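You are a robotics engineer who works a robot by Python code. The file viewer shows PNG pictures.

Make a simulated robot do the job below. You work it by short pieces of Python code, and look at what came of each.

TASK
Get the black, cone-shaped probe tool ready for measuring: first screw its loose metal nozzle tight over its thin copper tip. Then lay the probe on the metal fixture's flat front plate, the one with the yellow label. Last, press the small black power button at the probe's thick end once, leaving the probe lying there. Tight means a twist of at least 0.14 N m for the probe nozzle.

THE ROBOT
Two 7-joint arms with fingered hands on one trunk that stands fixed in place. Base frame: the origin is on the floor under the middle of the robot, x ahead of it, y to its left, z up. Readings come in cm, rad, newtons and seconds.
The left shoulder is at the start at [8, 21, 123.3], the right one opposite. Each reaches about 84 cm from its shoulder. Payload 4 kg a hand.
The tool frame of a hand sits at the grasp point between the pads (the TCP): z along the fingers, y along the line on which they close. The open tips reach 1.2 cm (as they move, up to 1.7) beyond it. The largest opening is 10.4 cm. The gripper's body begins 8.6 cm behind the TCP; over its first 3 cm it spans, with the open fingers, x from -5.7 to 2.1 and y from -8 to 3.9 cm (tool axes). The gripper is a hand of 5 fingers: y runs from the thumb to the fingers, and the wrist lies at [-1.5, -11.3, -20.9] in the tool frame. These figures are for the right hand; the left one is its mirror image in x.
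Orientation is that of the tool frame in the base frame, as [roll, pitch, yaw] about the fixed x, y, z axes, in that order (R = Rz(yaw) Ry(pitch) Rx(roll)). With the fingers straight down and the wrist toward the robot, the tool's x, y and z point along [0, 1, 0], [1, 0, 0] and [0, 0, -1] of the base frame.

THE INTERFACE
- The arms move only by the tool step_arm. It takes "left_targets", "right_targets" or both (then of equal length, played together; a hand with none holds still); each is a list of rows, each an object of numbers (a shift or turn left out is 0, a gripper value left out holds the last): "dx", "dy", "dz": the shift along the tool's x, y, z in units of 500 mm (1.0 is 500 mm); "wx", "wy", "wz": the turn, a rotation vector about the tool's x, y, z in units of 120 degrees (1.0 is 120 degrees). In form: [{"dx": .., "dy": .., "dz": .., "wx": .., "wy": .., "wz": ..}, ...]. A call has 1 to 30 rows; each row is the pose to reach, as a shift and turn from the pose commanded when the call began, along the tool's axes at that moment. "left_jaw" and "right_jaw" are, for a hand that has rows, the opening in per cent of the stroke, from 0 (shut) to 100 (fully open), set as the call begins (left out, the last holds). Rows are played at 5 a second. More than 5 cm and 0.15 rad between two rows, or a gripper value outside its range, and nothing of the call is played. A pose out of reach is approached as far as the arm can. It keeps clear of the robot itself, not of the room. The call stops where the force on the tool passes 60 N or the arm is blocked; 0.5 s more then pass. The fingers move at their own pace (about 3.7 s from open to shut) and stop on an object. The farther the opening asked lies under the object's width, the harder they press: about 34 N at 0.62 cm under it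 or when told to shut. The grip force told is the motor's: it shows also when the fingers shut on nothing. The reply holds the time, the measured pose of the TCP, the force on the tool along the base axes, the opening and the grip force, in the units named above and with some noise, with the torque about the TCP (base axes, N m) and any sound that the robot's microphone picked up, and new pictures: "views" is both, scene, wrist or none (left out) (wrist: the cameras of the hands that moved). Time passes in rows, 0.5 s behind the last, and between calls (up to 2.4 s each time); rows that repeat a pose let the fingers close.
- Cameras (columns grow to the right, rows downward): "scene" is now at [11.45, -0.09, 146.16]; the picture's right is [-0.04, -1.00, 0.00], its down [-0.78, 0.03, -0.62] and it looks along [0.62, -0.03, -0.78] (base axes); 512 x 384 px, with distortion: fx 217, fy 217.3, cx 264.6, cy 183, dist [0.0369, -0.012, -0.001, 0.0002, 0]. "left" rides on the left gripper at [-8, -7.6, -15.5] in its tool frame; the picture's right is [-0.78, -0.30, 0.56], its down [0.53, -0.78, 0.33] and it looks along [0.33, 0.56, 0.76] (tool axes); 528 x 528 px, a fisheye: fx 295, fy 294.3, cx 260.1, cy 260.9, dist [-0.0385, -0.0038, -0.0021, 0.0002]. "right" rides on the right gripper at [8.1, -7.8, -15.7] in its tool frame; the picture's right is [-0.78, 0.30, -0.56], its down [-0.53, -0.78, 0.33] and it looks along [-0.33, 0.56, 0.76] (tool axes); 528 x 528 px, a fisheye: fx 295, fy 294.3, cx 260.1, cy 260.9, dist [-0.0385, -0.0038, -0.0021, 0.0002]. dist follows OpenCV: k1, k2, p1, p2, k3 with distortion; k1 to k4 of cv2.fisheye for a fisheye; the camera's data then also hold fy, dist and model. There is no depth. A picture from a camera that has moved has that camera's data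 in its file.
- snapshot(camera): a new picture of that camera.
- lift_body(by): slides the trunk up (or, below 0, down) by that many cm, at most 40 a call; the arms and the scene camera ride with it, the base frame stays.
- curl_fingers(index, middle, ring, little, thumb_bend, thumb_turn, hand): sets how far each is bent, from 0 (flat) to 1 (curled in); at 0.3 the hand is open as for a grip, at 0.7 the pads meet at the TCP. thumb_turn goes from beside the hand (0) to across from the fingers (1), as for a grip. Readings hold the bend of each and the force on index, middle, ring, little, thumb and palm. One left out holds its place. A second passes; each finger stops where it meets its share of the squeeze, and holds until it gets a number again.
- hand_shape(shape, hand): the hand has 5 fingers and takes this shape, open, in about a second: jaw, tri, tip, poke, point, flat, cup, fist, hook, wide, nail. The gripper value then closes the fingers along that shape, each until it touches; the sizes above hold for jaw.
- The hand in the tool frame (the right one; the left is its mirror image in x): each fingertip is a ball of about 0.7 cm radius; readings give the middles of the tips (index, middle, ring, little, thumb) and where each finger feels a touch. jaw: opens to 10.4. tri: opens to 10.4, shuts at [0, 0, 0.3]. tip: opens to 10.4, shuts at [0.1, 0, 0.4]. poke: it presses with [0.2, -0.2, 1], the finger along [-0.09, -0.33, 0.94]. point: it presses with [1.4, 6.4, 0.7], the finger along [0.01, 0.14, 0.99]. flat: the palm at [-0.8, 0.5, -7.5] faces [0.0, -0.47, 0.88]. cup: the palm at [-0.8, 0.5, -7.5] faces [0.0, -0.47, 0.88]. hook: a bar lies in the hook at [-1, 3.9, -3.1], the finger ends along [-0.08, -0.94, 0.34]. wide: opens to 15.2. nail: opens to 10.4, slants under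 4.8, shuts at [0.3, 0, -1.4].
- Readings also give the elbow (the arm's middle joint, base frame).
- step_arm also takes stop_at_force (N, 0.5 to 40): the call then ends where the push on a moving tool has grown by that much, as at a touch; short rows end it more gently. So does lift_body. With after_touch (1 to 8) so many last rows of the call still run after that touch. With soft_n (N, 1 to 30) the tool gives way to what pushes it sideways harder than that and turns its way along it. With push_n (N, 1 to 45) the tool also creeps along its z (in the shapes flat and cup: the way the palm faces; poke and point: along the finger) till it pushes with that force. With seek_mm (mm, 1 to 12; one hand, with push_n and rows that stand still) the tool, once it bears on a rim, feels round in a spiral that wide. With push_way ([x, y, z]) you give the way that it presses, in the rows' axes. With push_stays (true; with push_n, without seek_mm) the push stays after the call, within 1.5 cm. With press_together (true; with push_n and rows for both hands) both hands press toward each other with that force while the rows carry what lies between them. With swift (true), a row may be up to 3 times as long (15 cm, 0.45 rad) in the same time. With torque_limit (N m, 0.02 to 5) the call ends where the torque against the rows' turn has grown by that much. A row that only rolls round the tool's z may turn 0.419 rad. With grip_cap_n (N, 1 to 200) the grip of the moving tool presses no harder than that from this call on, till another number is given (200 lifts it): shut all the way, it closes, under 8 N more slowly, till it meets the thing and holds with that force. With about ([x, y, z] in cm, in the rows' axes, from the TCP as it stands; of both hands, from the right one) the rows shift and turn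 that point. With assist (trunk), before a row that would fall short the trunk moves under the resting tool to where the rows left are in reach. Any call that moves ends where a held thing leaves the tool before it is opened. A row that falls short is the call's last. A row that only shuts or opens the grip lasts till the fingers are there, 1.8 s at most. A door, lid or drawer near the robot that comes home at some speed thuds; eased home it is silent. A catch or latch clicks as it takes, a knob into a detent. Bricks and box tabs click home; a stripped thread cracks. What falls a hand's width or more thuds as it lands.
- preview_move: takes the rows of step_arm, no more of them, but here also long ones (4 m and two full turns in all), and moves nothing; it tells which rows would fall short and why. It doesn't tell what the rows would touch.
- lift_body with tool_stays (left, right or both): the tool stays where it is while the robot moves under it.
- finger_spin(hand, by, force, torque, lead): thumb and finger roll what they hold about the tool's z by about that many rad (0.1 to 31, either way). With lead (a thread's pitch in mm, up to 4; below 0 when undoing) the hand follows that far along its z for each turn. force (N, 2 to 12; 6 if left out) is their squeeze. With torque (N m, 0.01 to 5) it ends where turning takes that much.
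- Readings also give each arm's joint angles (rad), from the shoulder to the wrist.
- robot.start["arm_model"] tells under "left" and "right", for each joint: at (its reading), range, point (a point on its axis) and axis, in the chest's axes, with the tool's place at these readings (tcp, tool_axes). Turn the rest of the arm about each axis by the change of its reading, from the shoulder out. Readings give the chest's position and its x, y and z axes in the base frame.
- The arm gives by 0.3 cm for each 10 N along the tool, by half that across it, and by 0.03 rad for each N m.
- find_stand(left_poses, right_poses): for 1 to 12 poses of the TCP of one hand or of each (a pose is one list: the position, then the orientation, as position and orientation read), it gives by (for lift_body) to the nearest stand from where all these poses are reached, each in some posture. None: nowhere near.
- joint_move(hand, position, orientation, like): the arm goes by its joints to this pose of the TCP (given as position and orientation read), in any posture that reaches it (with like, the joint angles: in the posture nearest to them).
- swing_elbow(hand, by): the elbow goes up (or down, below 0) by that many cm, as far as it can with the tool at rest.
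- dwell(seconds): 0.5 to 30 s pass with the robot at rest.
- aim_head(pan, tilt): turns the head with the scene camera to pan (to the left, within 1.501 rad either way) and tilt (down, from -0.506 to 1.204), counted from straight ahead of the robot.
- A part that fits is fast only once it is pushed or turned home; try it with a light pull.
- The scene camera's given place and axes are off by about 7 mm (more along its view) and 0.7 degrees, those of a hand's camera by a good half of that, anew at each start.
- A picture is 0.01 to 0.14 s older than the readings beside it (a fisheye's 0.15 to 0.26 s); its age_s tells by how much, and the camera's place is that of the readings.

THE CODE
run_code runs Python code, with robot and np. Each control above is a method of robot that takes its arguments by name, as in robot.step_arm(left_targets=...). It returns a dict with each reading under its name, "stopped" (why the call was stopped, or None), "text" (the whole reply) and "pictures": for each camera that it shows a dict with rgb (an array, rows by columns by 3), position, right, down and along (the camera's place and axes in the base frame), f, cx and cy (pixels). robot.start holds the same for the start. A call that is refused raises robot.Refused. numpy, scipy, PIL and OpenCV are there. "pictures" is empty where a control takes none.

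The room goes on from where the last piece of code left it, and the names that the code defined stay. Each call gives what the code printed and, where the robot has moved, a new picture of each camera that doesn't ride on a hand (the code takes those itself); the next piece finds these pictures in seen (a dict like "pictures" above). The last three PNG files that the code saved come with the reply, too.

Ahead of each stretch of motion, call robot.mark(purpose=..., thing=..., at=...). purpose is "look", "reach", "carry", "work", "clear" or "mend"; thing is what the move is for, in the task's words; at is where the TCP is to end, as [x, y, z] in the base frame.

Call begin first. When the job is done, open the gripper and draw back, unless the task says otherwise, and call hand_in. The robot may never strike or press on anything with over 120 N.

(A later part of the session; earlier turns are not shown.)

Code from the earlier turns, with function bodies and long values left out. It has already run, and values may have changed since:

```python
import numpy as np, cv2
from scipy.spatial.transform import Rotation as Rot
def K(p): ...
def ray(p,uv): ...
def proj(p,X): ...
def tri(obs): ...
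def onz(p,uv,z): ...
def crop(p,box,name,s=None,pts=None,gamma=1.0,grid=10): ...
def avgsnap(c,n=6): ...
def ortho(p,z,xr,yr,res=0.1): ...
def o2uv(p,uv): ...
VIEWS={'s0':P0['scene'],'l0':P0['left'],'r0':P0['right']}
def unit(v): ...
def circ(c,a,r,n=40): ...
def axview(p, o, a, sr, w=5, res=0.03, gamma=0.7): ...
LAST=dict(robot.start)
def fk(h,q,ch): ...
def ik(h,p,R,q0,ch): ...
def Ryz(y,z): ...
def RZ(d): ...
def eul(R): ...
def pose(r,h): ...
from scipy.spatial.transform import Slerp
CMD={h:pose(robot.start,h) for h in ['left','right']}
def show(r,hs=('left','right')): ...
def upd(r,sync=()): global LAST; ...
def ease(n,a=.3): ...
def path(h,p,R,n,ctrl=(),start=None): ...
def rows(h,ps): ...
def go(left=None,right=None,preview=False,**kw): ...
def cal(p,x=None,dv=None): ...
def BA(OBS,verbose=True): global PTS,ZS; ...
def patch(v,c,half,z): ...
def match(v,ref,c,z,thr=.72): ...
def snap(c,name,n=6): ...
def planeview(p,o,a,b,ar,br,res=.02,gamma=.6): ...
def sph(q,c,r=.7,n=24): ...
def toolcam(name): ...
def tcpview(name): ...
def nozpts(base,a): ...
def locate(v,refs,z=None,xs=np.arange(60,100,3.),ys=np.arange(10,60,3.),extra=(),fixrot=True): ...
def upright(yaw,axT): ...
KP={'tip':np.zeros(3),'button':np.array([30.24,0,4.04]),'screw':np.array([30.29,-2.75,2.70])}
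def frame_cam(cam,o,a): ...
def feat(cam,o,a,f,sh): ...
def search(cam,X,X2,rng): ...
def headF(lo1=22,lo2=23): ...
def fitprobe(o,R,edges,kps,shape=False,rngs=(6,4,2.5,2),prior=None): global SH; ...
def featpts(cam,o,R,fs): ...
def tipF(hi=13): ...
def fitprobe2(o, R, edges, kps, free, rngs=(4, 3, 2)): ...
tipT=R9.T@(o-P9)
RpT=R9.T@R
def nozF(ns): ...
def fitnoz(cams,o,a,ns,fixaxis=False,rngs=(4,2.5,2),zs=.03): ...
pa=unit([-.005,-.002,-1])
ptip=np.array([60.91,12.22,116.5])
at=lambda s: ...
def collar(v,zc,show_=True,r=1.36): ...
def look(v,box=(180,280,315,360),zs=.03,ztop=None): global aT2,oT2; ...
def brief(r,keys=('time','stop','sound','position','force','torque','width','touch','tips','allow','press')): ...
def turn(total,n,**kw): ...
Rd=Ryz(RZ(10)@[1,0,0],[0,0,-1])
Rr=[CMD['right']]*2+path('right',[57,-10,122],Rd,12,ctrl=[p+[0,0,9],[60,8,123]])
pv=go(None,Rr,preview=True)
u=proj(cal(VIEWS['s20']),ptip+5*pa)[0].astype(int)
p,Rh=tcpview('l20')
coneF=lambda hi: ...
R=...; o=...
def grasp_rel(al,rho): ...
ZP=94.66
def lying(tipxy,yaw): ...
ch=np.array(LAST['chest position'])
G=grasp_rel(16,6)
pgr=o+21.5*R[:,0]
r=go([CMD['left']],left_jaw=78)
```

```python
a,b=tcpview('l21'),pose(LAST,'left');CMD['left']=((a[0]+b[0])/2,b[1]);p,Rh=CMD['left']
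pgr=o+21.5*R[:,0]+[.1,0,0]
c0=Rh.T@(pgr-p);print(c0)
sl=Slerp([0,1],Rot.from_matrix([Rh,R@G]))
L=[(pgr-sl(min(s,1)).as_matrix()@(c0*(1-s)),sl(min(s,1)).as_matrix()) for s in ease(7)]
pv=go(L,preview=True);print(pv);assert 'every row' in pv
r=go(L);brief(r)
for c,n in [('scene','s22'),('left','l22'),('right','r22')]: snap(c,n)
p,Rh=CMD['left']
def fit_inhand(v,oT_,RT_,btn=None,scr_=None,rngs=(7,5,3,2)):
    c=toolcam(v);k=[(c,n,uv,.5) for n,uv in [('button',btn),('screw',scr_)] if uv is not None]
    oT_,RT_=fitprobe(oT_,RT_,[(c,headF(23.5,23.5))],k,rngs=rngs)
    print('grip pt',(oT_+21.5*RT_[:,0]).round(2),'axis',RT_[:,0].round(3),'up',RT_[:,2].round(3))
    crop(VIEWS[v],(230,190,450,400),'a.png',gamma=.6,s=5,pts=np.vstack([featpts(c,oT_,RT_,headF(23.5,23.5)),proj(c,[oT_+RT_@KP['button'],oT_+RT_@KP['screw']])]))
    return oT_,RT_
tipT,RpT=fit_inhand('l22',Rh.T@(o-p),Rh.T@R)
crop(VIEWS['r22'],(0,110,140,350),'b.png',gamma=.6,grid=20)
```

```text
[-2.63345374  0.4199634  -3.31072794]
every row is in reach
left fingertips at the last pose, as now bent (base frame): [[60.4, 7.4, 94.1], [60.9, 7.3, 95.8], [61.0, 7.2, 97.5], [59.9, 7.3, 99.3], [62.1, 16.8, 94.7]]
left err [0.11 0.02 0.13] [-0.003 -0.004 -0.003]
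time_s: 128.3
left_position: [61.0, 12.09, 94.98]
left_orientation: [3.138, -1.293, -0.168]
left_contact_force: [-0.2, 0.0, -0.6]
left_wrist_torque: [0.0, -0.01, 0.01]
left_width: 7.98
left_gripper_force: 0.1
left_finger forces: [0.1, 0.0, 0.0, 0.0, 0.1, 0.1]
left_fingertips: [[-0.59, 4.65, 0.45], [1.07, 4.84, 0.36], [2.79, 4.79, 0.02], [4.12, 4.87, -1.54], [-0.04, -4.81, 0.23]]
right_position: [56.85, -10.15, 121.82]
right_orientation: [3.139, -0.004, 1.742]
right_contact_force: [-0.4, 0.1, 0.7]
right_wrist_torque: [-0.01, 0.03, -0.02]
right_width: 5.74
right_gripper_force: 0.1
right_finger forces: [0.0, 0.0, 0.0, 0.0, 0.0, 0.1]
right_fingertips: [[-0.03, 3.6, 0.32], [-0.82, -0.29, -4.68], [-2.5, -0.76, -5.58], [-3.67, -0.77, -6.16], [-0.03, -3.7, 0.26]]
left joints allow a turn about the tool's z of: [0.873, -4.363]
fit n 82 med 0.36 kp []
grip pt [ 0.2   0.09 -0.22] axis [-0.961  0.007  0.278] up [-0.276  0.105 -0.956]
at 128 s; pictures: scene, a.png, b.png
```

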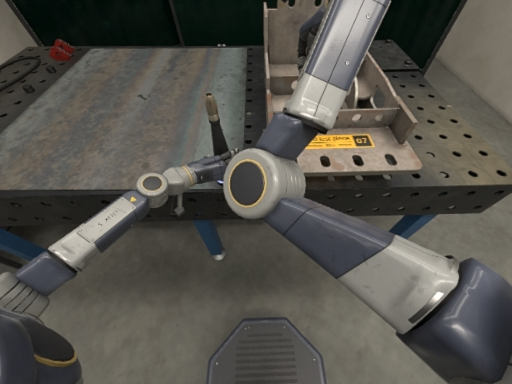

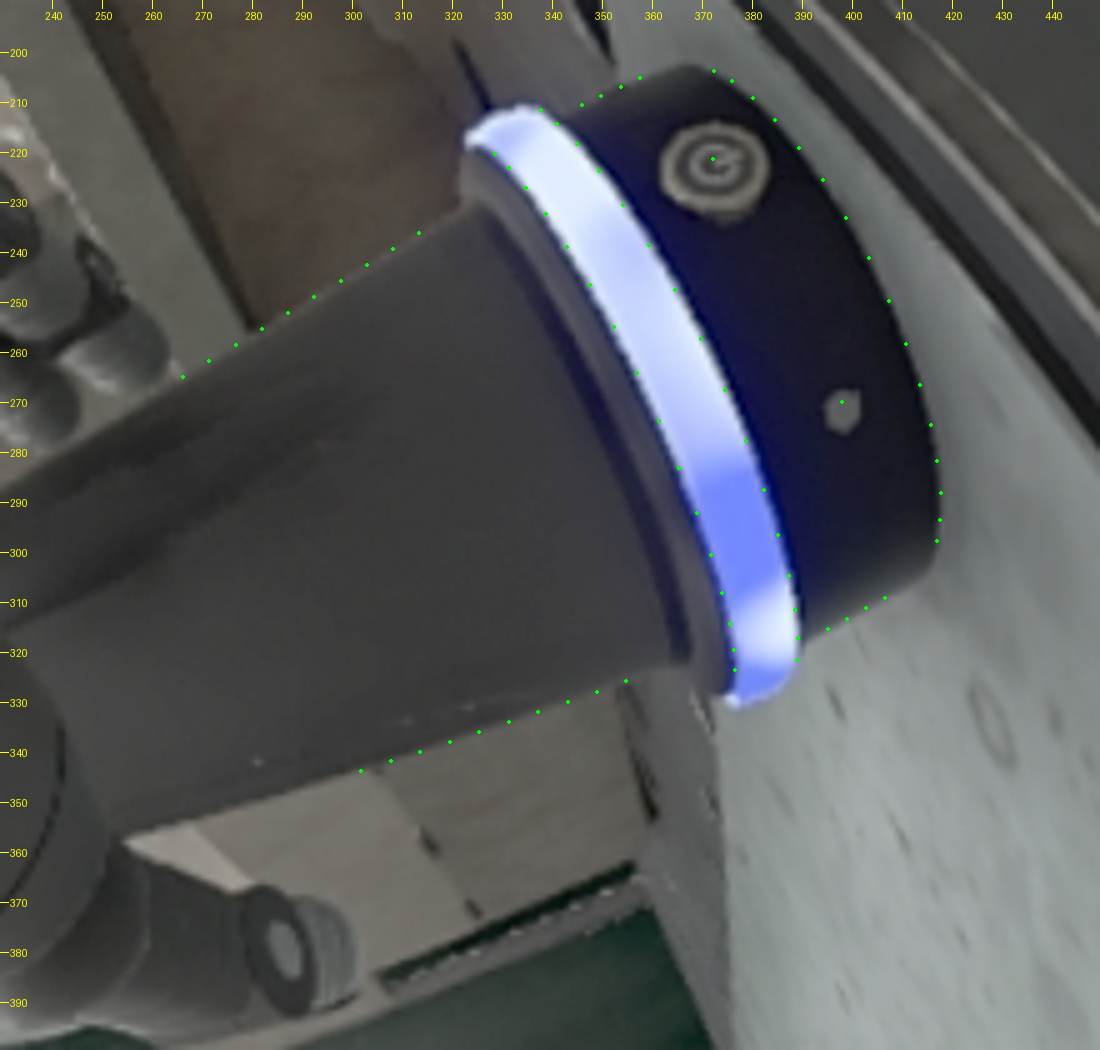

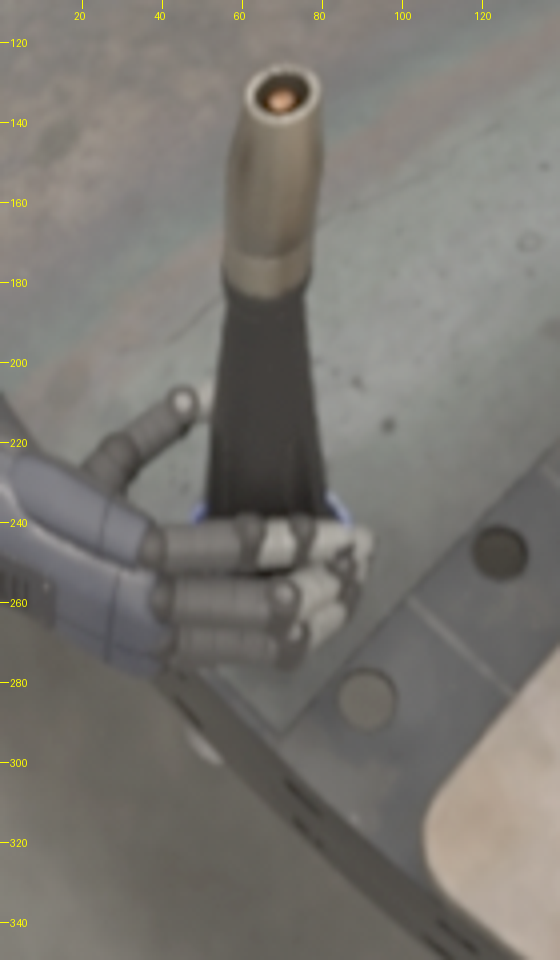

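```python
p,Rh=CMD['left']
r=go([(p+Rh@np.array([.03,.05,-.12]),Rh)]*8,left_jaw=0,grip_cap_n=28);brief(r)
for c,n in [('scene','s23'),('left','l23'),('right','r23')]: snap(c,n)
tipT,RpT=fit_inhand('l23',tipT,RpT)
crop(VIEWS['r23'],(0,110,140,350),'b.png',gamma=.6,grid=20)
# plan carry
ol,Rl_=lying((64.2,-6.2),0);Rpl=Rl_@RpT.T;ppl=ol-Rpl@tipT
p,Rh=CMD['left']
L=path('left',ppl+[0,0,2],Rpl,26,ctrl=[p+[0,0,17],[58,8,116],[58,-26,114],ppl+[0,0,10]])
qq=np.array(LAST['left_joint angles']);ch=np.array(LAST['chest position'])
for p,R_ in L[1::2]:
    qq,e=ik('left',p,R_,qq,ch);J=fk('left',qq,ch)[2];ring=circ(p+R_@(tipT+31*RpT[:,0]),R_@RpT[:,0],4.2)
    print(p.round(0),'tip',(p+R_@tipT).round(0),'ringlow',ring[ring[:,2].argmin()].round(1),'cam',(p+R_@[-8,-7.6,-15.5]).round(0),'wr',J[5].round(0),'el',J[3].round(0),qq[3:].round(1),round(e,1))
```

```text
left err [ 0.1  -0.06  0.13] [-0.002 -0.004 -0.004]
time_s: 130.5
left_position: [60.88, 11.98, 95.05]
left_orientation: [-3.139, -1.293, -0.175]
left_contact_force: [0.9, -0.3, 1.1]
left_mean force: [0.43, -0.15, 0.14]
left_wrist_torque: [0.11, -0.05, -0.02]
left_width: 4.01
left_gripper_force: 28.0
left_finger forces: [13.9, 8.3, 3.6, 0.8, 26.6, 0.0]
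left_fingertips: [[-0.6, 2.88, 0.39], [1.02, 2.64, 0.34], [2.78, 2.33, -0.06], [4.35, 2.48, -1.18], [0.02, -3.2, 0.34]]
left_touch: [[-0.77, 2.5, 0.25], [0.96, 2.19, 0.28], [2.74, 1.94, -0.11], [4.18, 2.03, -1.31], [-0.11, -2.73, 0.28]]
right_position: [56.84, -10.15, 121.83]
right_orientation: [3.139, -0.004, 1.742]
right_contact_force: [0.6, 0.8, 0.3]
right_mean force: [0.02, 0.22, -0.04]
right_wrist_torque: [0.04, -0.01, 0.02]
right_width: 5.74
right_gripper_force: 0.1
right_finger forces: [0.0, 0.0, 0.0, 0.0, 0.0, 0.0]
right_fingertips: [[-0.03, 3.6, 0.32], [-0.82, -0.29, -4.68], [-2.5, -0.76, -5.58], [-3.67, -0.77, -6.16], [-0.03, -3.7, 0.26]]
left joints allow a turn about the tool's z of: [0.873, -4.363]
fit n 82 med 0.41 kp []
grip pt [ 0.15  0.01 -0.15] axis [-0.96   0.005  0.278] up [-0.276  0.105 -0.955]
[61. 12. 96.] tip [ 61.  12. 118.] ringlow [63.2 15.1 86.7] cam [45. 22. 93.] wr [ 43.  26. 103.] el [ 19.  43. 106.] [ 1.5 -1.   0.3  0.5] 0.0
[61. 12. 99.] tip [ 62.  14. 121.] ringlow [62.9 14.  89.6] cam [44. 21. 96.] wr [ 43.  26. 107.] el [ 21.  45. 111.] [ 1.6 -0.9  0.1  0.7] 0.0
[ 60.  11. 104.] tip [ 64.  15. 125.] ringlow [61.7 12.3 93.7] cam [ 43.  18. 102.] wr [ 42.  24. 112.] el [ 24.  46. 119.] [ 1.7 -0.6 -0.1  0.9] 0.0
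[ 60.   8. 108.] tip [ 65.  15. 128.] ringlow [59.7  8.2 98. ] cam [ 42.  13. 108.] wr [ 41.  20. 117.] el [ 27.  44. 128.] [ 1.8 -0.3 -0.3  1. ] 0.0
[ 60.   3. 111.] tip [ 67.  13. 129.] ringlow [ 58.5   0.7 101.2] cam [ 41.   5. 113.] wr [ 41.  13. 121.] el [ 30.  39. 134.] [ 1.8  0.1 -0.5  1.1] 0.0
[ 60.  -5. 112.] tip [ 68.   9. 127.] ringlow [ 57.4  -8.1 103. ] cam [ 41.  -4. 117.] wr [ 41.   5. 124.] el [ 33.  32. 135.] [ 1.7  0.5 -0.7  1.1] 0.0
[ 60. -12. 112.] tip [ 68.   4. 124.] ringlow [ 57.5 -17.6 103.5] cam [ 42. -13. 119.] wr [ 42.  -3. 125.] el [ 36.  25. 133.] [ 1.5  0.7 -0.8  1.2] 0.0
[ 61. -19. 110.] tip [ 68.  -1. 118.] ringlow [ 58.3 -26.  103.1] cam [ 45. -21. 120.] wr [ 44. -10. 125.] el [ 37.  18. 130.] [ 1.2  0.8 -0.9  1.2] 0.0
[ 62. -24. 108.] tip [ 68.  -4. 112.] ringlow [ 59.8 -32.4 101.9] cam [ 48. -27. 120.] wr [ 46. -16. 123.] el [ 37.  13. 127.] [ 0.9  0.9 -0.8  1.2] 0.0
[ 63. -27. 105.] tip [ 67.  -6. 106.] ringlow [ 62.2 -36.  100.2] cam [ 51. -29. 119.] wr [ 49. -18. 121.] el [ 36.   9. 124.] [ 0.6  1.  -0.8  1.3] 0.0
[ 64. -28. 102.] tip [ 66.  -6. 101.] ringlow [ 63.4 -37.1  98.6] cam [ 53. -29. 118.] wr [ 50. -18. 119.] el [ 35.   8. 122.] [ 0.4  1.  -0.8  1.3] 0.0
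[ 64. -28. 100.] tip [65. -6. 98.] ringlow [ 64.  -37.4  97.5] cam [ 54. -29. 117.] wr [ 51. -18. 118.] el [ 35.   7. 121.] [ 0.4  1.1 -0.8  1.3] 0.0
[ 64. -28. 100.] tip [64. -6. 97.] ringlow [ 64.1 -37.5  97.1] cam [ 55. -29. 116.] wr [ 51. -18. 117.] el [ 34.   7. 121.] [ 0.4  1.1 -0.7  1.3] 0.0
at 131 s; pictures: scene, a.png, b.png
```

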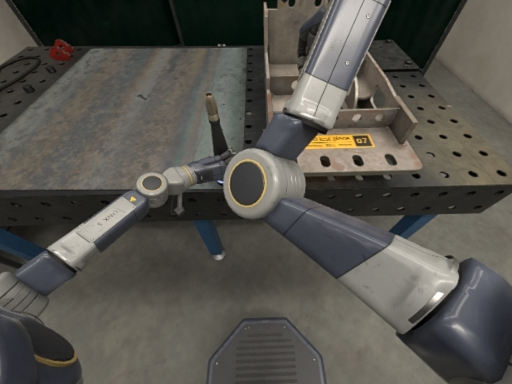

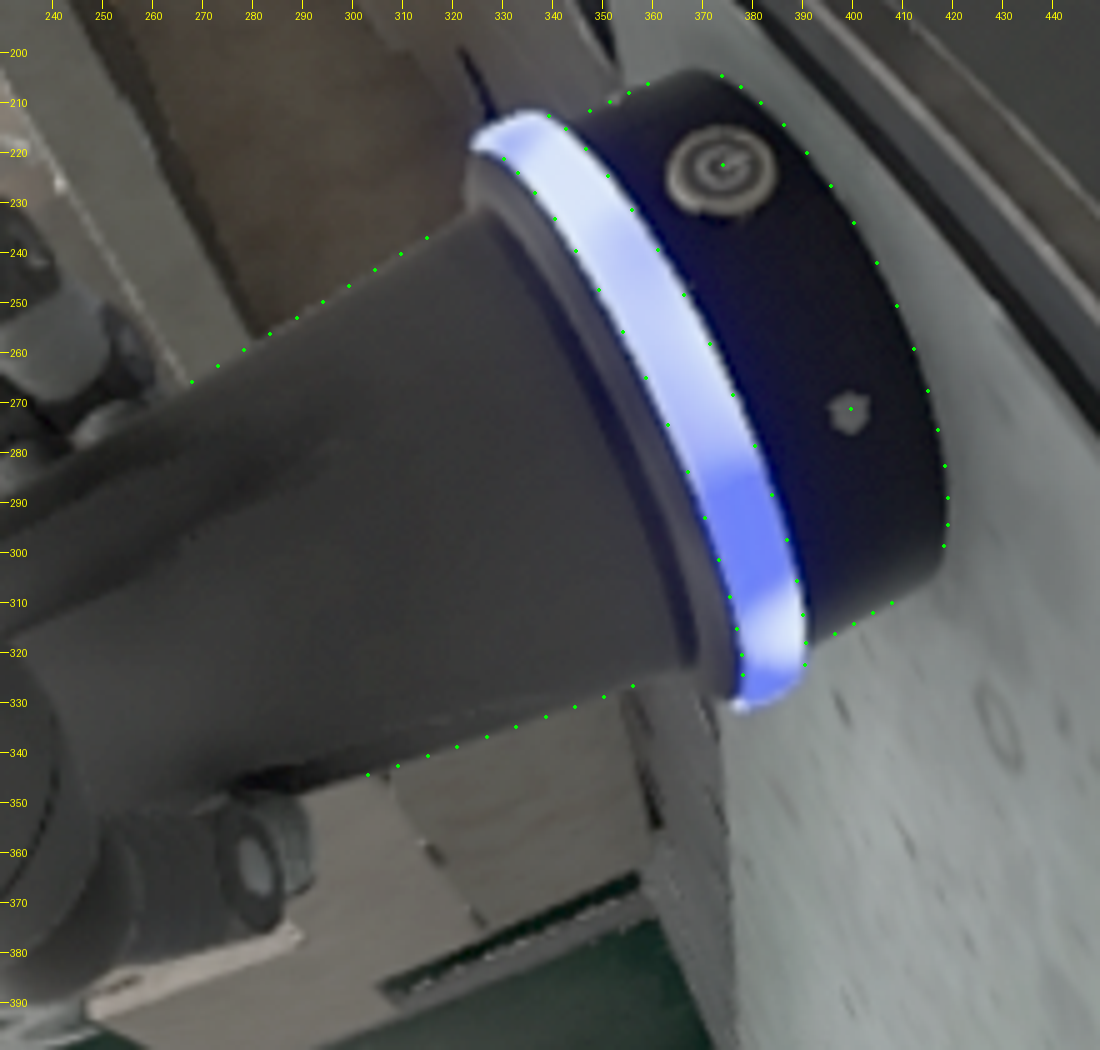

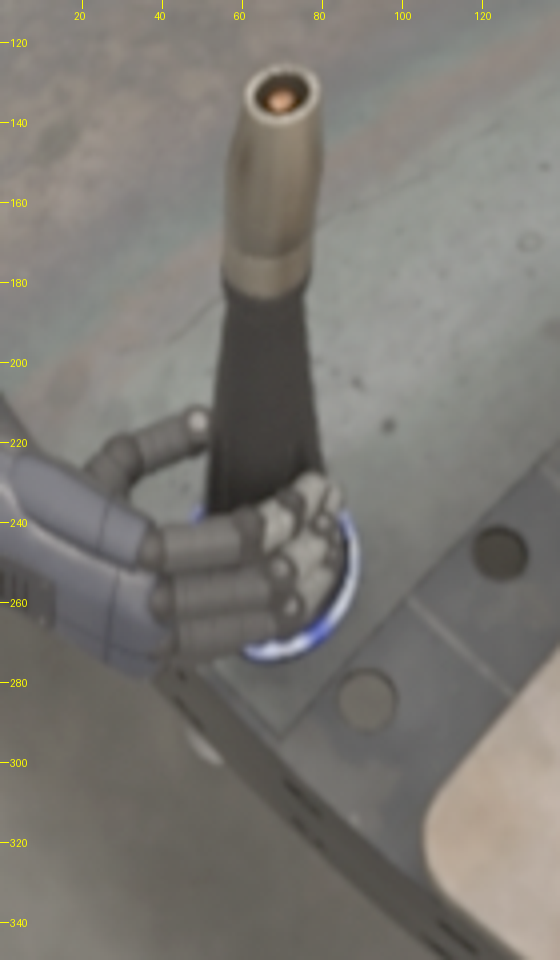

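```python
fdir=unit([-.09,-.33,.94]);PK=np.array([.2,-.2,1.])
Rdn=Ryz([1,0,0],[0,0,-1]);Rpk=RZ(-12)@Rot.align_vectors([[0,0,-1]],[Rdn@fdir])[0].as_matrix()@Rdn
p,Rh=CMD['left']
L=[CMD['left']]*2+path('left',ppl+[-.5,-.2,5],Rpl,26,ctrl=[p+[0,0,17],[58,8,115],[58,-26,113],ppl+[-1,0,11]])
Rr=path('right',[64,-51,114],Rpk,16,ctrl=[[60,-35,122]]);Rr+=Rr[-1:]*12
pv=go(L,Rr,preview=True);print(pv);assert 'every row' in pv
robot.mark(purpose='carry',thing='probe to the fixture front plate with the yellow label',at=[float(v) for v in ppl])
r=go(L,Rr);brief(r);print(r['left_elbow'],r['right_elbow'],r['left_joint angles'])
for c,n in [('scene','s24'),('left','l24'),('right','r24')]: snap(c,n)
tipT2,RpT2=fit_inhand('l24',tipT,RpT)
crop(VIEWS['r24'],(0,0,528,528),'b.png',s=2,gamma=.8,grid=50)
crop(VIEWS['l24'],(0,0,528,528),'c.png',s=2,gamma=.8,grid=50)
```

```text
every row is in reach
left fingertips at the last pose, as now bent (base frame): [[66.7, -28.5, 103.1], [66.5, -27.0, 102.4], [66.3, -25.3, 102.1], [66.3, -23.4, 102.6], [60.6, -28.0, 102.3]]
right fingertips at the last pose, as now bent (base frame): [[67.0, -51.8, 114.5], [61.5, -51.8, 118.0], [60.5, -53.4, 118.5], [60.0, -54.6, 118.9], [60.3, -50.2, 112.2]]
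left err [0.09 0.09 0.02] [-0.    -0.003 -0.   ]
right err [-0.34  0.06 -0.21] [ 0.001  0.003 -0.006]
time_s: 138.7
left_position: [63.79, -27.81, 102.95]
left_orientation: [3.024, 0.413, 1.532]
left_contact_force: [0.8, -1.0, -6.0]
left_wrist_torque: [-0.01, -0.01, -0.03]
left_width: 3.64
left_gripper_force: 28.1
left_finger forces: [14.4, 6.9, 3.7, 1.7, 26.8, 0.0]
left_fingertips: [[-0.64, 2.82, 0.4], [1.19, 2.65, 0.41], [2.69, 2.23, -0.13], [4.31, 2.31, -1.31], [0.03, -3.28, 0.26]]
left_touch: [[-0.63, 2.4, 0.36], [1.12, 2.1, 0.26], [2.69, 1.89, -0.15], [4.25, 1.87, -1.35], [-0.03, -2.88, 0.28]]
right_position: [63.66, -50.94, 113.79]
right_orientation: [2.807, -0.091, 1.37]
right_contact_force: [0.7, 0.2, -1.1]
right_wrist_torque: [0.03, 0.02, 0.03]
right_width: 5.74
right_gripper_force: 0.1
right_finger forces: [0.0, 0.0, 0.0, 0.0, 0.0, 0.0]
right_fingertips: [[-0.03, 3.6, 0.32], [-0.82, -0.29, -4.68], [-2.5, -0.76, -5.58], [-3.67, -0.77, -6.16], [-0.03, -3.7, 0.26]]
left joints allow a turn about the tool's z of: [0.873, -0.349]
right joints allow a turn about the tool's z of: [2.094, -1.047]
[33.5, 6.77, 115.82] [37.88, -22.56, 120.34] [-0.562, 1.363, -0.88, 0.487, 0.405, -0.946, 1.189]
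fit n 82 med 0.37 kp []
grip pt [ 0.11 -0.11  0.01] axis [-0.949 -0.006  0.317] up [-0.316  0.105 -0.943]
at 139 s; pictures: scene, a.png, b.png, c.png
```

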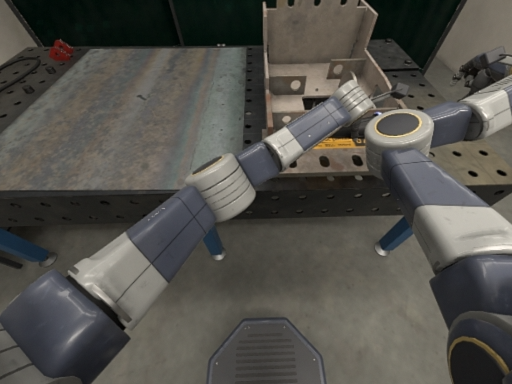

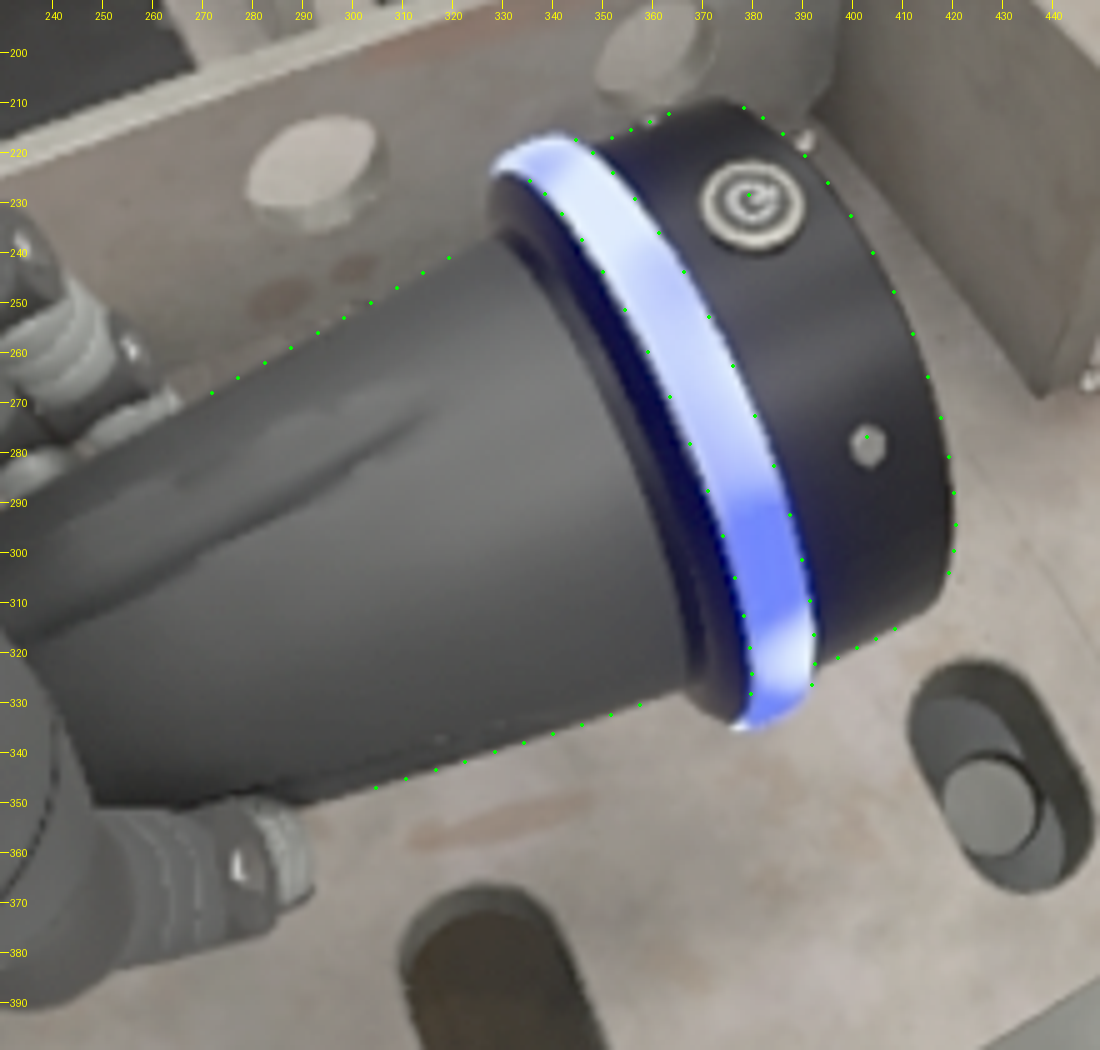

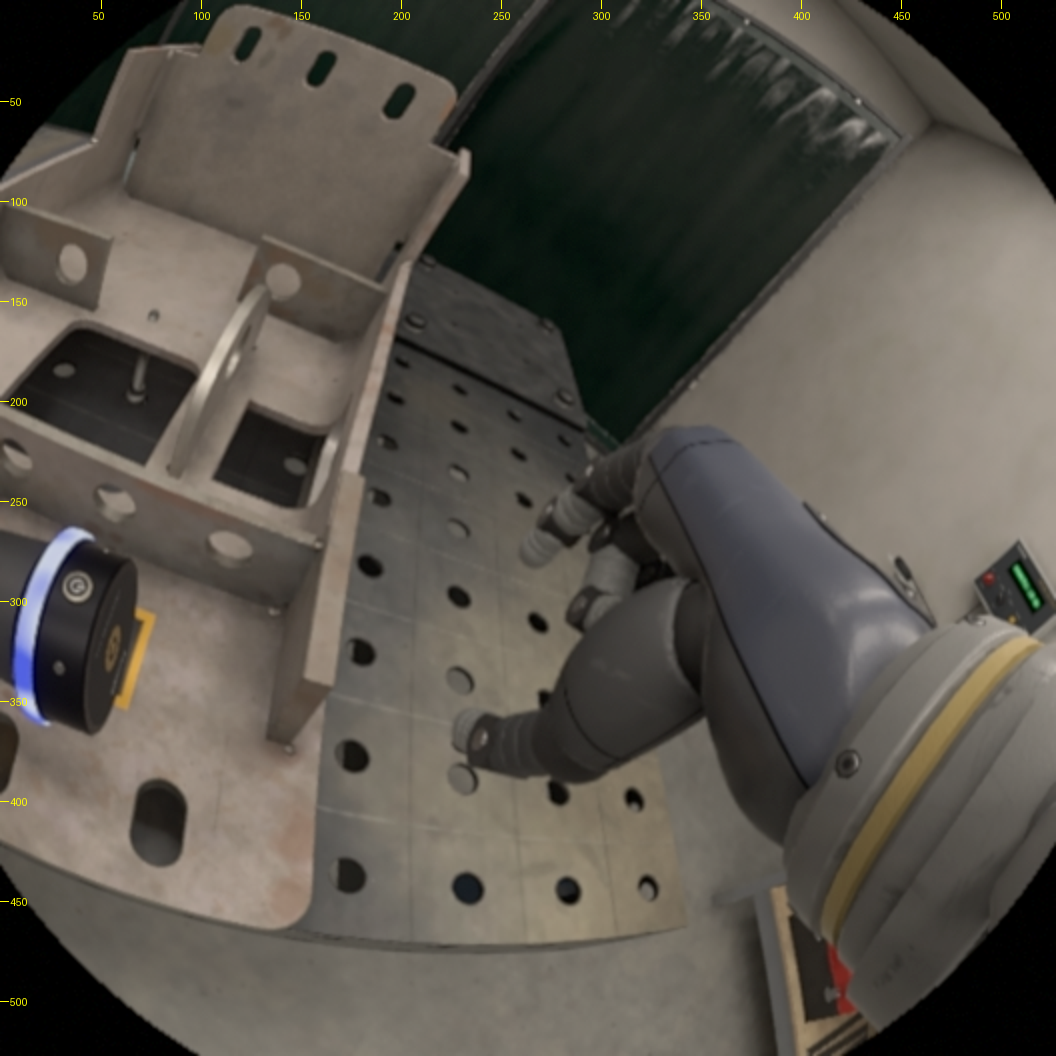

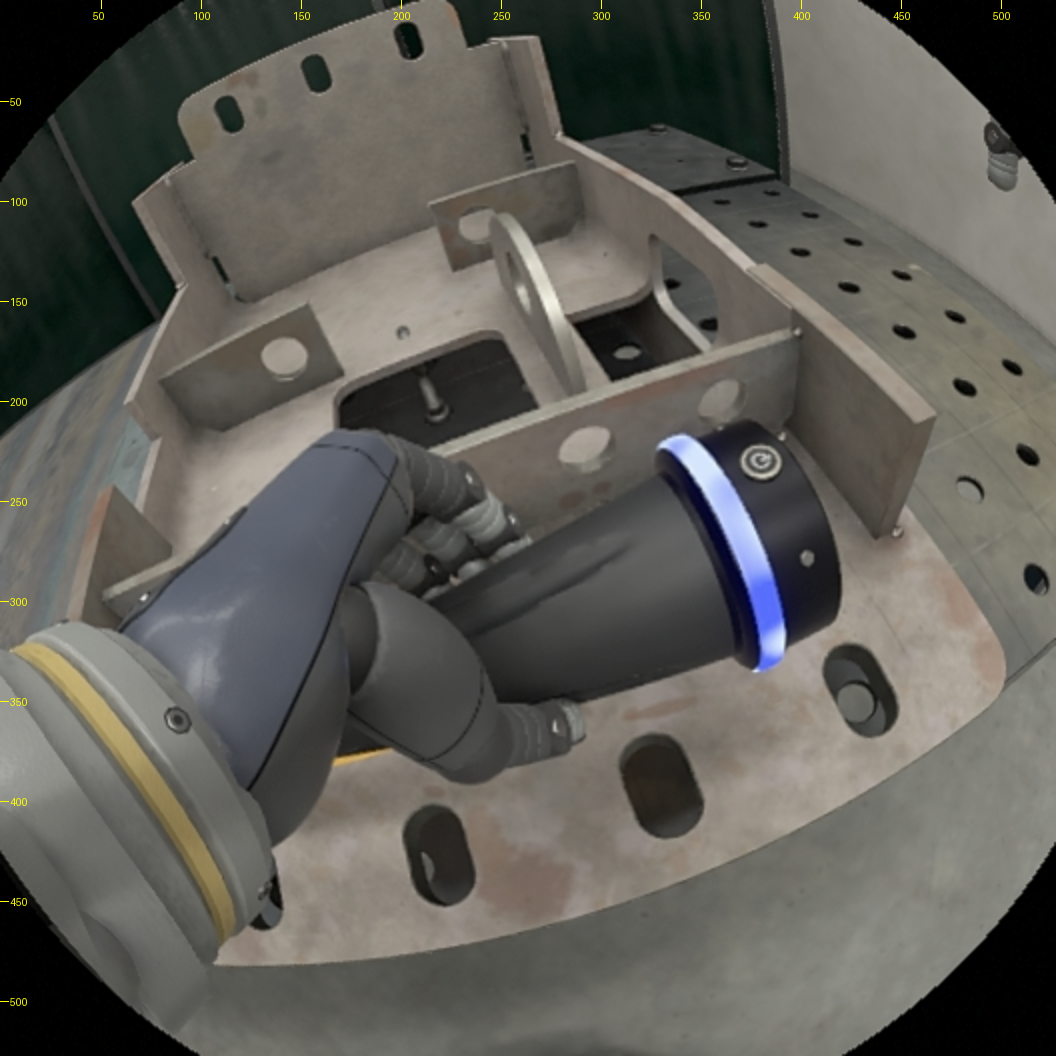

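```python
cl,cr=cal(VIEWS['l24']),cal(VIEWS['r24'])
for n,a,b in [('weld',(447.7,265.6),(144.8,374)),('slot',(429.7,344.7),(79,410.5)),('btn',(380,229.5),(38.7,292.5)),('weld2',(390.6,217.6),(136.5,305))]: print(n,*tri([(cl,a),(cr,b)]))
tipT,RpT=fit_inhand('l24',tipT2,RpT2,(380,229.5),(403.2,278.6),rngs=(3,2))
a,b=tcpview('l24'),pose(LAST,'left');CMD['left']=((a[0]+b[0])/2,b[1]);p,Rh=CMD['left']
print('btn by model',p+Rh@(tipT+RpT@KP['button']),'tip',p+Rh@tipT)
def lying(tipxy,yaw):
    sl=np.radians(6.5);a=RZ(yaw)@[0,-np.cos(sl),np.sin(sl)];b=RZ(yaw)@[1,0,0]
    return np.array([*tipxy,ZP+1.05]),np.stack([a,b,np.cross(a,b)],1)
zp=tri([(cl,(429.7,344.7)),(cr,(79,410.5))])[0][2];assert abs(zp-ZP)<.6
ol,Rl_=lying((64.6,-6.8),0);Rpl=Rl_@RpT.T;ppl=ol-Rpl@tipT;print(ppl)
L=path('left',ppl+[0,0,.7],Rpl,7)
pv=go(L+[(ppl-[0,0,.7],Rpl)],preview=True);print(pv);assert 'every row' in pv
robot.mark(purpose='carry',thing='probe onto the fixture front plate',at=[float(v) for v in ppl])
r=go(L);show(r,['left'])
if r['left_contact_force'][2]<-4:
    r=go([CMD['left']]*8,push_n=6.5,push_way=[float(v) for v in Rpl.T@[0,0,-1]]);brief(r)
for c,n in [('scene','s25'),('left','l25'),('right','r25')]: snap(c,n)
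tipT2,RpT2=fit_inhand('l25',tipT,RpT);p,Rh=tcpview('l25');print(p+Rh@tipT2,Rh@RpT2)
crop(VIEWS['r25'],(0,240,180,440),'b.png',gamma=.7,grid=20)
```

```text
weld [ 65.39436522 -47.96261012  94.86292195] [0.01, 0.01]
slot [ 58.86255575 -41.12550899  94.67215876] [0.01, 0.01]
btn [ 63.46782817 -36.19665265 107.7944834 ] [0.01, 0.01]
weld2 [ 74.13033961 -45.42092283  95.30903033] [0.04, 0.04]
fit n 86 med 0.36 kp [[0.1, 0.1], [0.2, -0.3]]
grip pt [ 0.11 -0.11 -0.  ] axis [-0.948 -0.006  0.317] up [-0.317  0.083 -0.945]
btn by model [ 63.49042331 -36.12944899 107.74268647] tip [ 63.82325549  -6.40142552 100.92046855]
[ 64.71162889 -28.25928032  98.19885458]
every row is in reach
left fingertips at the last pose, as now bent (base frame): [[67.5, -28.9, 97.6], [67.4, -27.3, 96.8], [67.1, -25.7, 96.5], [67.0, -23.7, 97.0], [61.5, -28.4, 97.0]]
left err [ 0.02 -0.    0.14] [-0.003 -0.001  0.003]
t 140.6 stopped None
left [64.73, -28.26, 99.04] [3.051, 0.439, 1.551] F [-0.4, -0.6, -6.3] T [-0.09, -0.02, -0.01] w 3.64 g 28.2 ff [14.4, 6.8, 3.7, 1.7, 26.8, 0.0] q [-0.611, 1.347, -0.853, 0.323, 0.417, -0.806, 1.171] elb [32.71, 5.75, 115.18]
left err [-0.01 -0.01 -0.82] [-0.002 -0.001  0.002]
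time_s: 142.4
left_position: [64.7, -28.27, 98.08]
left_orientation: [3.051, 0.438, 1.55]
left_contact_force: [0.2, 0.4, 2.1]
left_mean force: [0.71, 0.31, -2.1]
left_wrist_torque: [0.03, 0.04, -0.05]
left_width: 3.68
left_gripper_force: 27.8
left_finger forces: [15.2, 7.2, 3.1, 0.8, 26.1, 0.0]
left_fingertips: [[-0.64, 2.82, 0.4], [1.07, 2.53, 0.38], [2.82, 2.24, 0.01], [4.31, 2.31, -1.31], [0.03, -3.28, 0.26]]
left_touch: [[-0.66, 2.36, 0.26], [1.09, 2.05, 0.29], [2.63, 1.84, -0.13], [4.24, 1.84, -1.39], [-0.13, -2.93, 0.29]]
right_position: [63.65, -51.11, 113.69]
right_orientation: [2.807, -0.091, 1.37]
right_contact_force: [0.0, -0.4, -0.2]
right_mean force: [-0.05, 0.05, -0.07]
right_wrist_torque: [-0.02, 0.0, 0.0]
right_width: 5.74
right_gripper_force: 0.1
right_finger forces: [0.0, 0.0, 0.1, 0.0, 0.0, 0.0]
right_fingertips: [[-0.03, 3.6, 0.32], [-0.82, -0.29, -4.68], [-2.5, -0.76, -5.58], [-3.67, -0.77, -6.16], [-0.03, -3.7, 0.26]]
left joints allow a turn about the tool's z of: [0.524, -0.175]
fit n 82 med 0.39 kp []
grip pt [ 0.02 -0.08 -0.03] axis [-0.947  0.011  0.321] up [-0.319  0.082 -0.944]
[64.30657992 -6.89352518 95.61529485] [[ 0.01922656  0.99981483 -0.00079931]
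 [-0.99331991  0.01919263  0.11378578]
 [ 0.11378005 -0.00139374  0.99350499]]
at 142 s; pictures: scene, a.png, b.png
```

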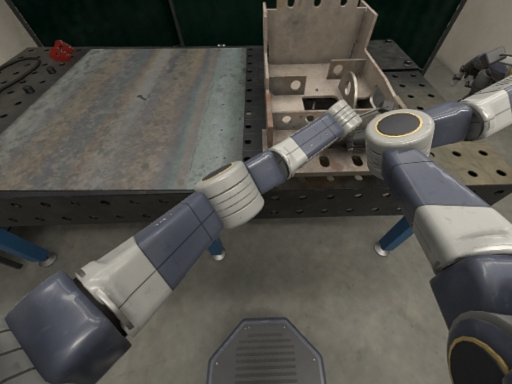

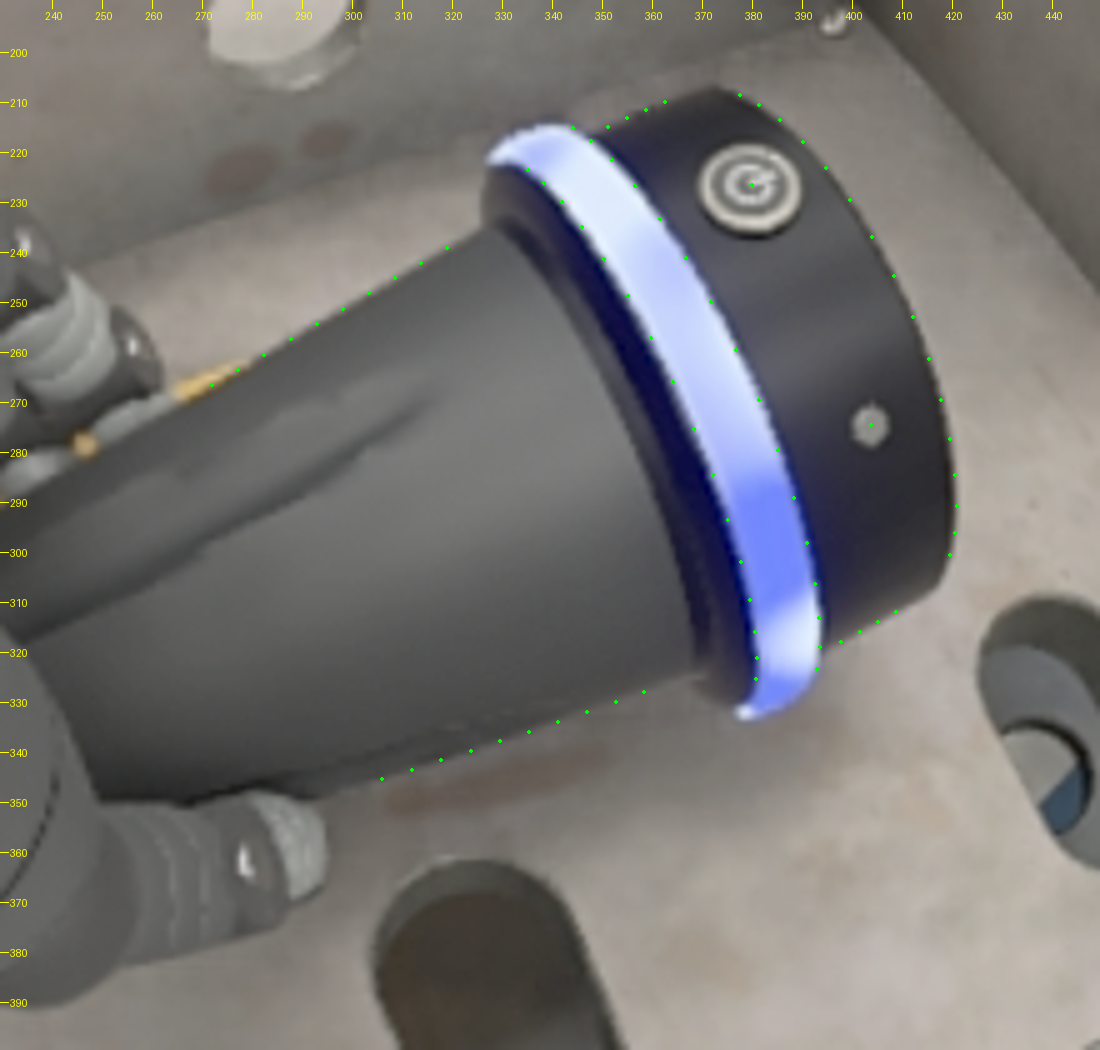

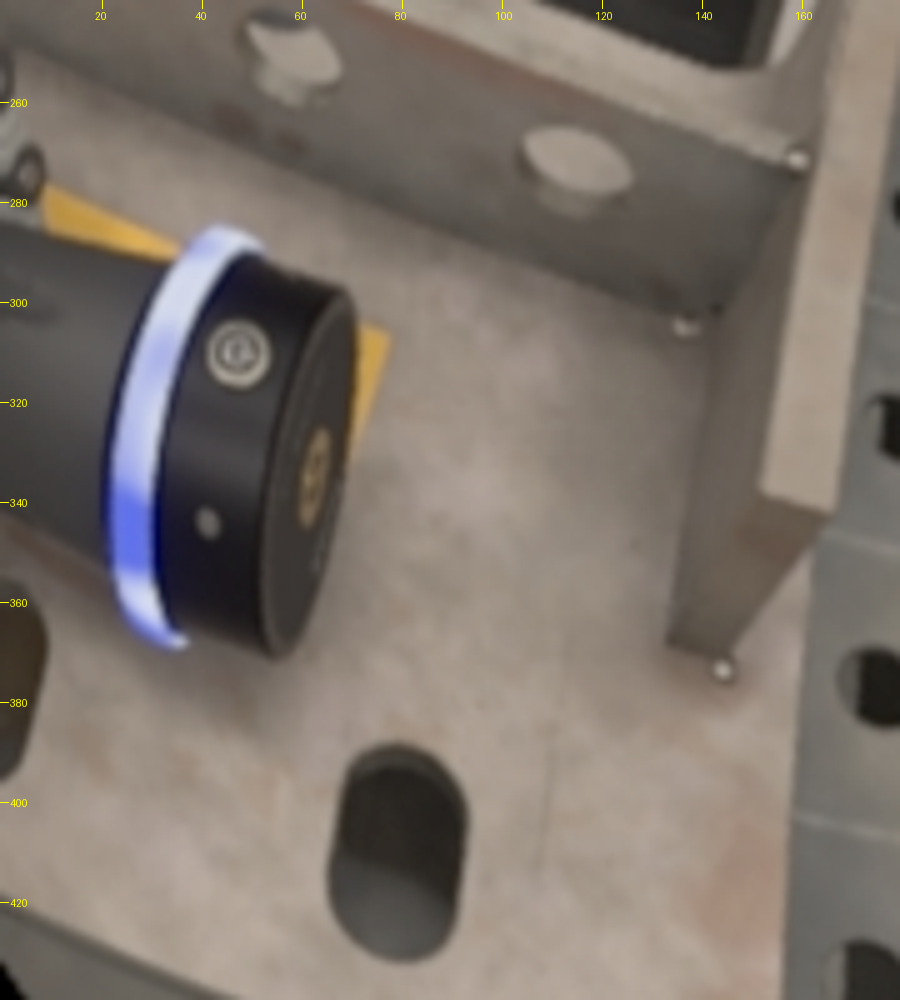

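```python
robot.mark(purpose='clear',thing='probe lying on the front plate',at=[55,8,116])
r=go([CMD['left']]*2,left_jaw=70);brief(r)
for c,n in [('scene','s26'),('left','l26'),('right','r26')]: snap(c,n)
tipT2,RpT2=fit_inhand('l26',tipT2,RpT2);p,Rh=tcpview('l26');print(p+Rh@tipT2,Rh@RpT2)
crop(VIEWS['r26'],(0,240,180,440),'b.png',gamma=.7,grid=20)
```

```text
left err [-0.05  0.12  0.05] [0.004 0.003 0.001]
time_s: 145.1
left_position: [64.65, -28.15, 98.13]
left_orientation: [3.054, 0.434, 1.552]
left_contact_force: [0.4, -0.2, -0.4]
left_mean force: [0.17, 0.0, -0.84]
left_wrist_torque: [-0.03, -0.02, -0.03]
left_width: 7.36
left_gripper_force: 0.0
left_finger forces: [0.0, 0.0, 0.1, 0.0, 0.0, 0.0]
left_fingertips: [[-0.59, 4.31, 0.41], [1.19, 4.36, 0.36], [2.72, 4.44, 0.01], [4.28, 4.46, -1.28], [-0.01, -4.56, 0.31]]
right_position: [63.67, -51.11, 113.69]
right_orientation: [2.807, -0.091, 1.37]
right_contact_force: [0.8, 0.0, 0.0]
right_mean force: [0.2, -0.1, -0.03]
right_wrist_torque: [0.0, 0.02, 0.02]
right_width: 5.74
right_gripper_force: 0.1
right_finger forces: [0.0, 0.0, 0.1, 0.1, 0.0, 0.1]
right_fingertips: [[-0.03, 3.6, 0.32], [-0.82, -0.29, -4.68], [-2.5, -0.76, -5.58], [-3.67, -0.77, -6.16], [-0.03, -3.7, 0.26]]
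left joints allow a turn about the tool's z of: [0.524, -0.175]
fit n 82 med 0.36 kp []
grip pt [ 0.02 -0.08  0.01] axis [-0.948  0.01   0.318] up [-0.316  0.082 -0.945]
[64.22645761 -6.7776741  95.55485724] [[ 0.01863251  0.99982316  0.00254604]
 [-0.99343493  0.01822587  0.11293737]
 [ 0.11287099 -0.00463363  0.99359885]]
at 145 s; pictures: scene, a.png, b.png
```

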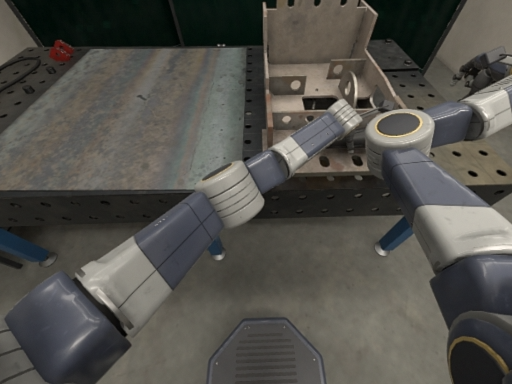

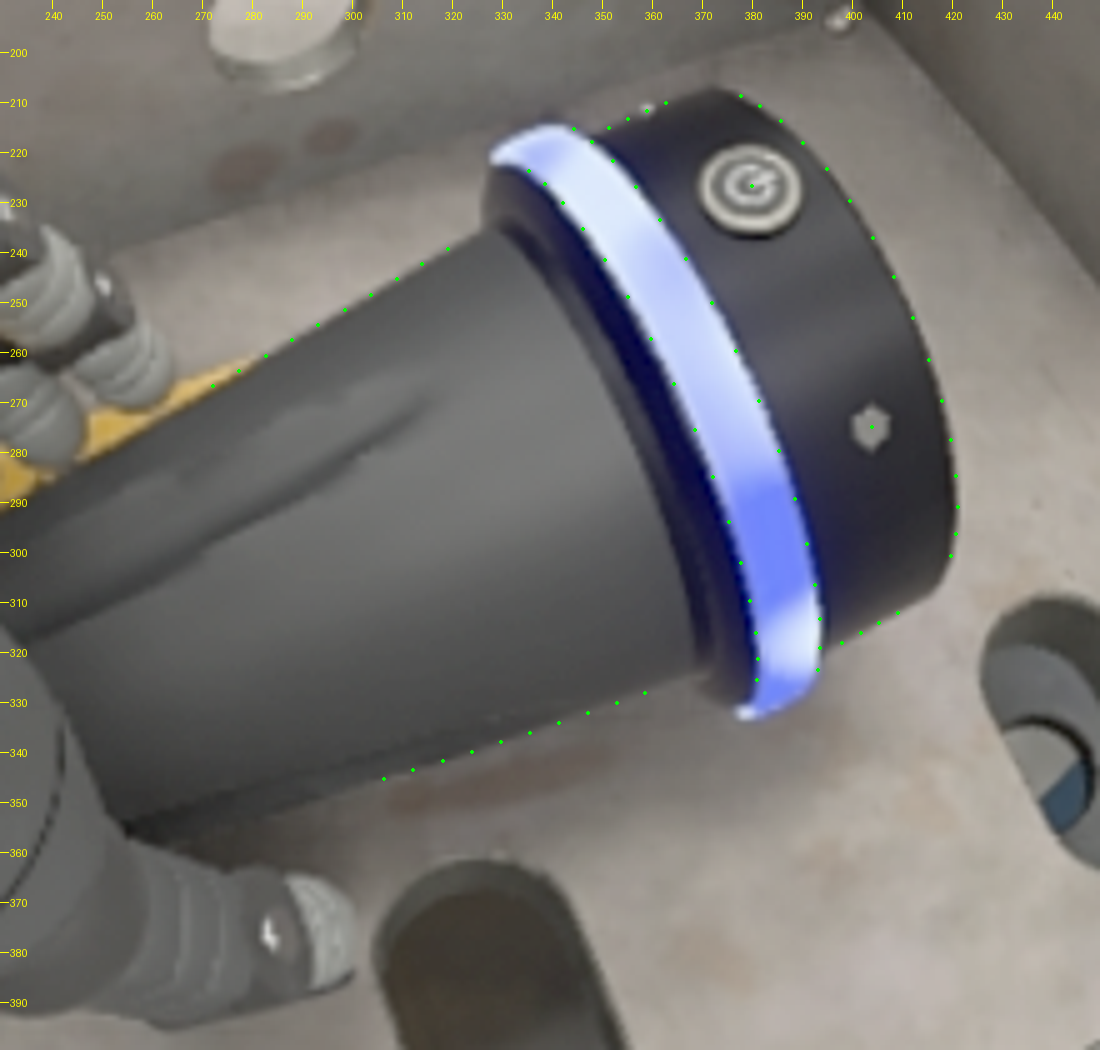

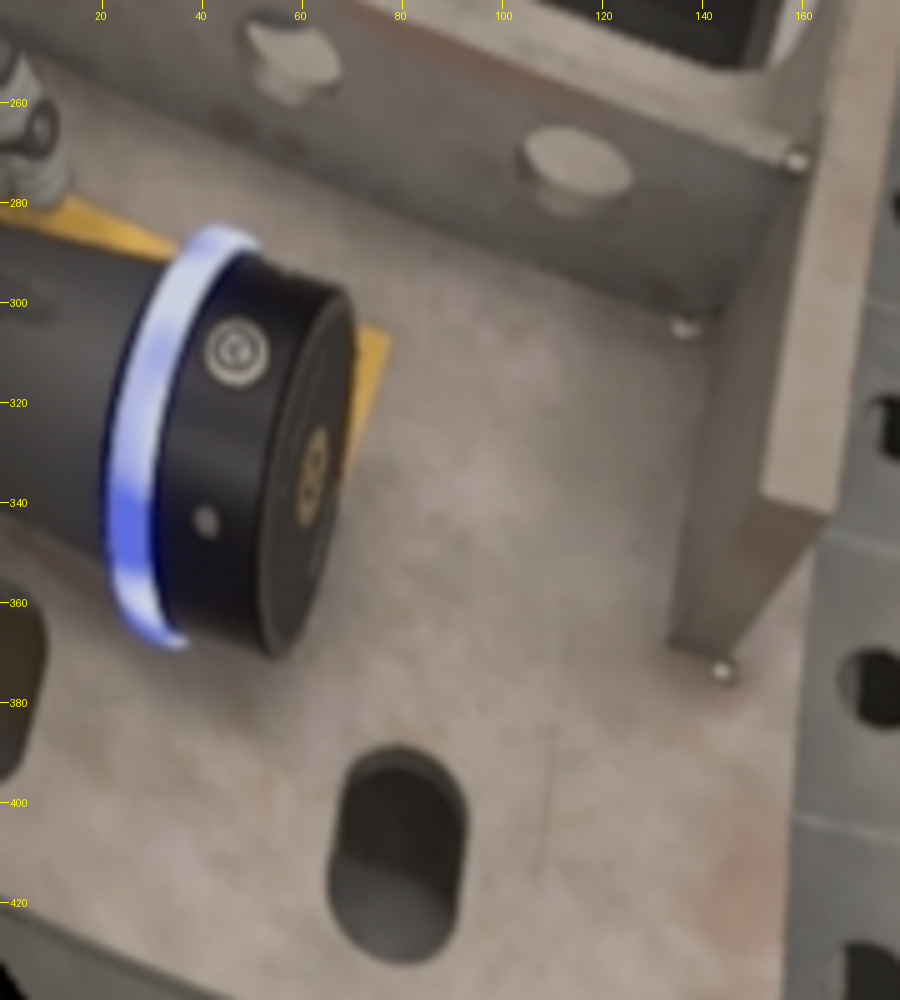

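```python
for c,n in [('left','l27'),('right','r27')]: snap(c,n)
tipT3,RpT3=fit_inhand('l27',tipT2,RpT2)
crop(VIEWS['r27'],(0,240,180,440),'b.png',gamma=.7,grid=20)
```

```text
fit n 82 med 0.33 kp []
grip pt [ 0.02 -0.08  0.01] axis [-0.948  0.01   0.318] up [-0.316  0.082 -0.945]
at 145 s; pictures: a.png, b.png
```

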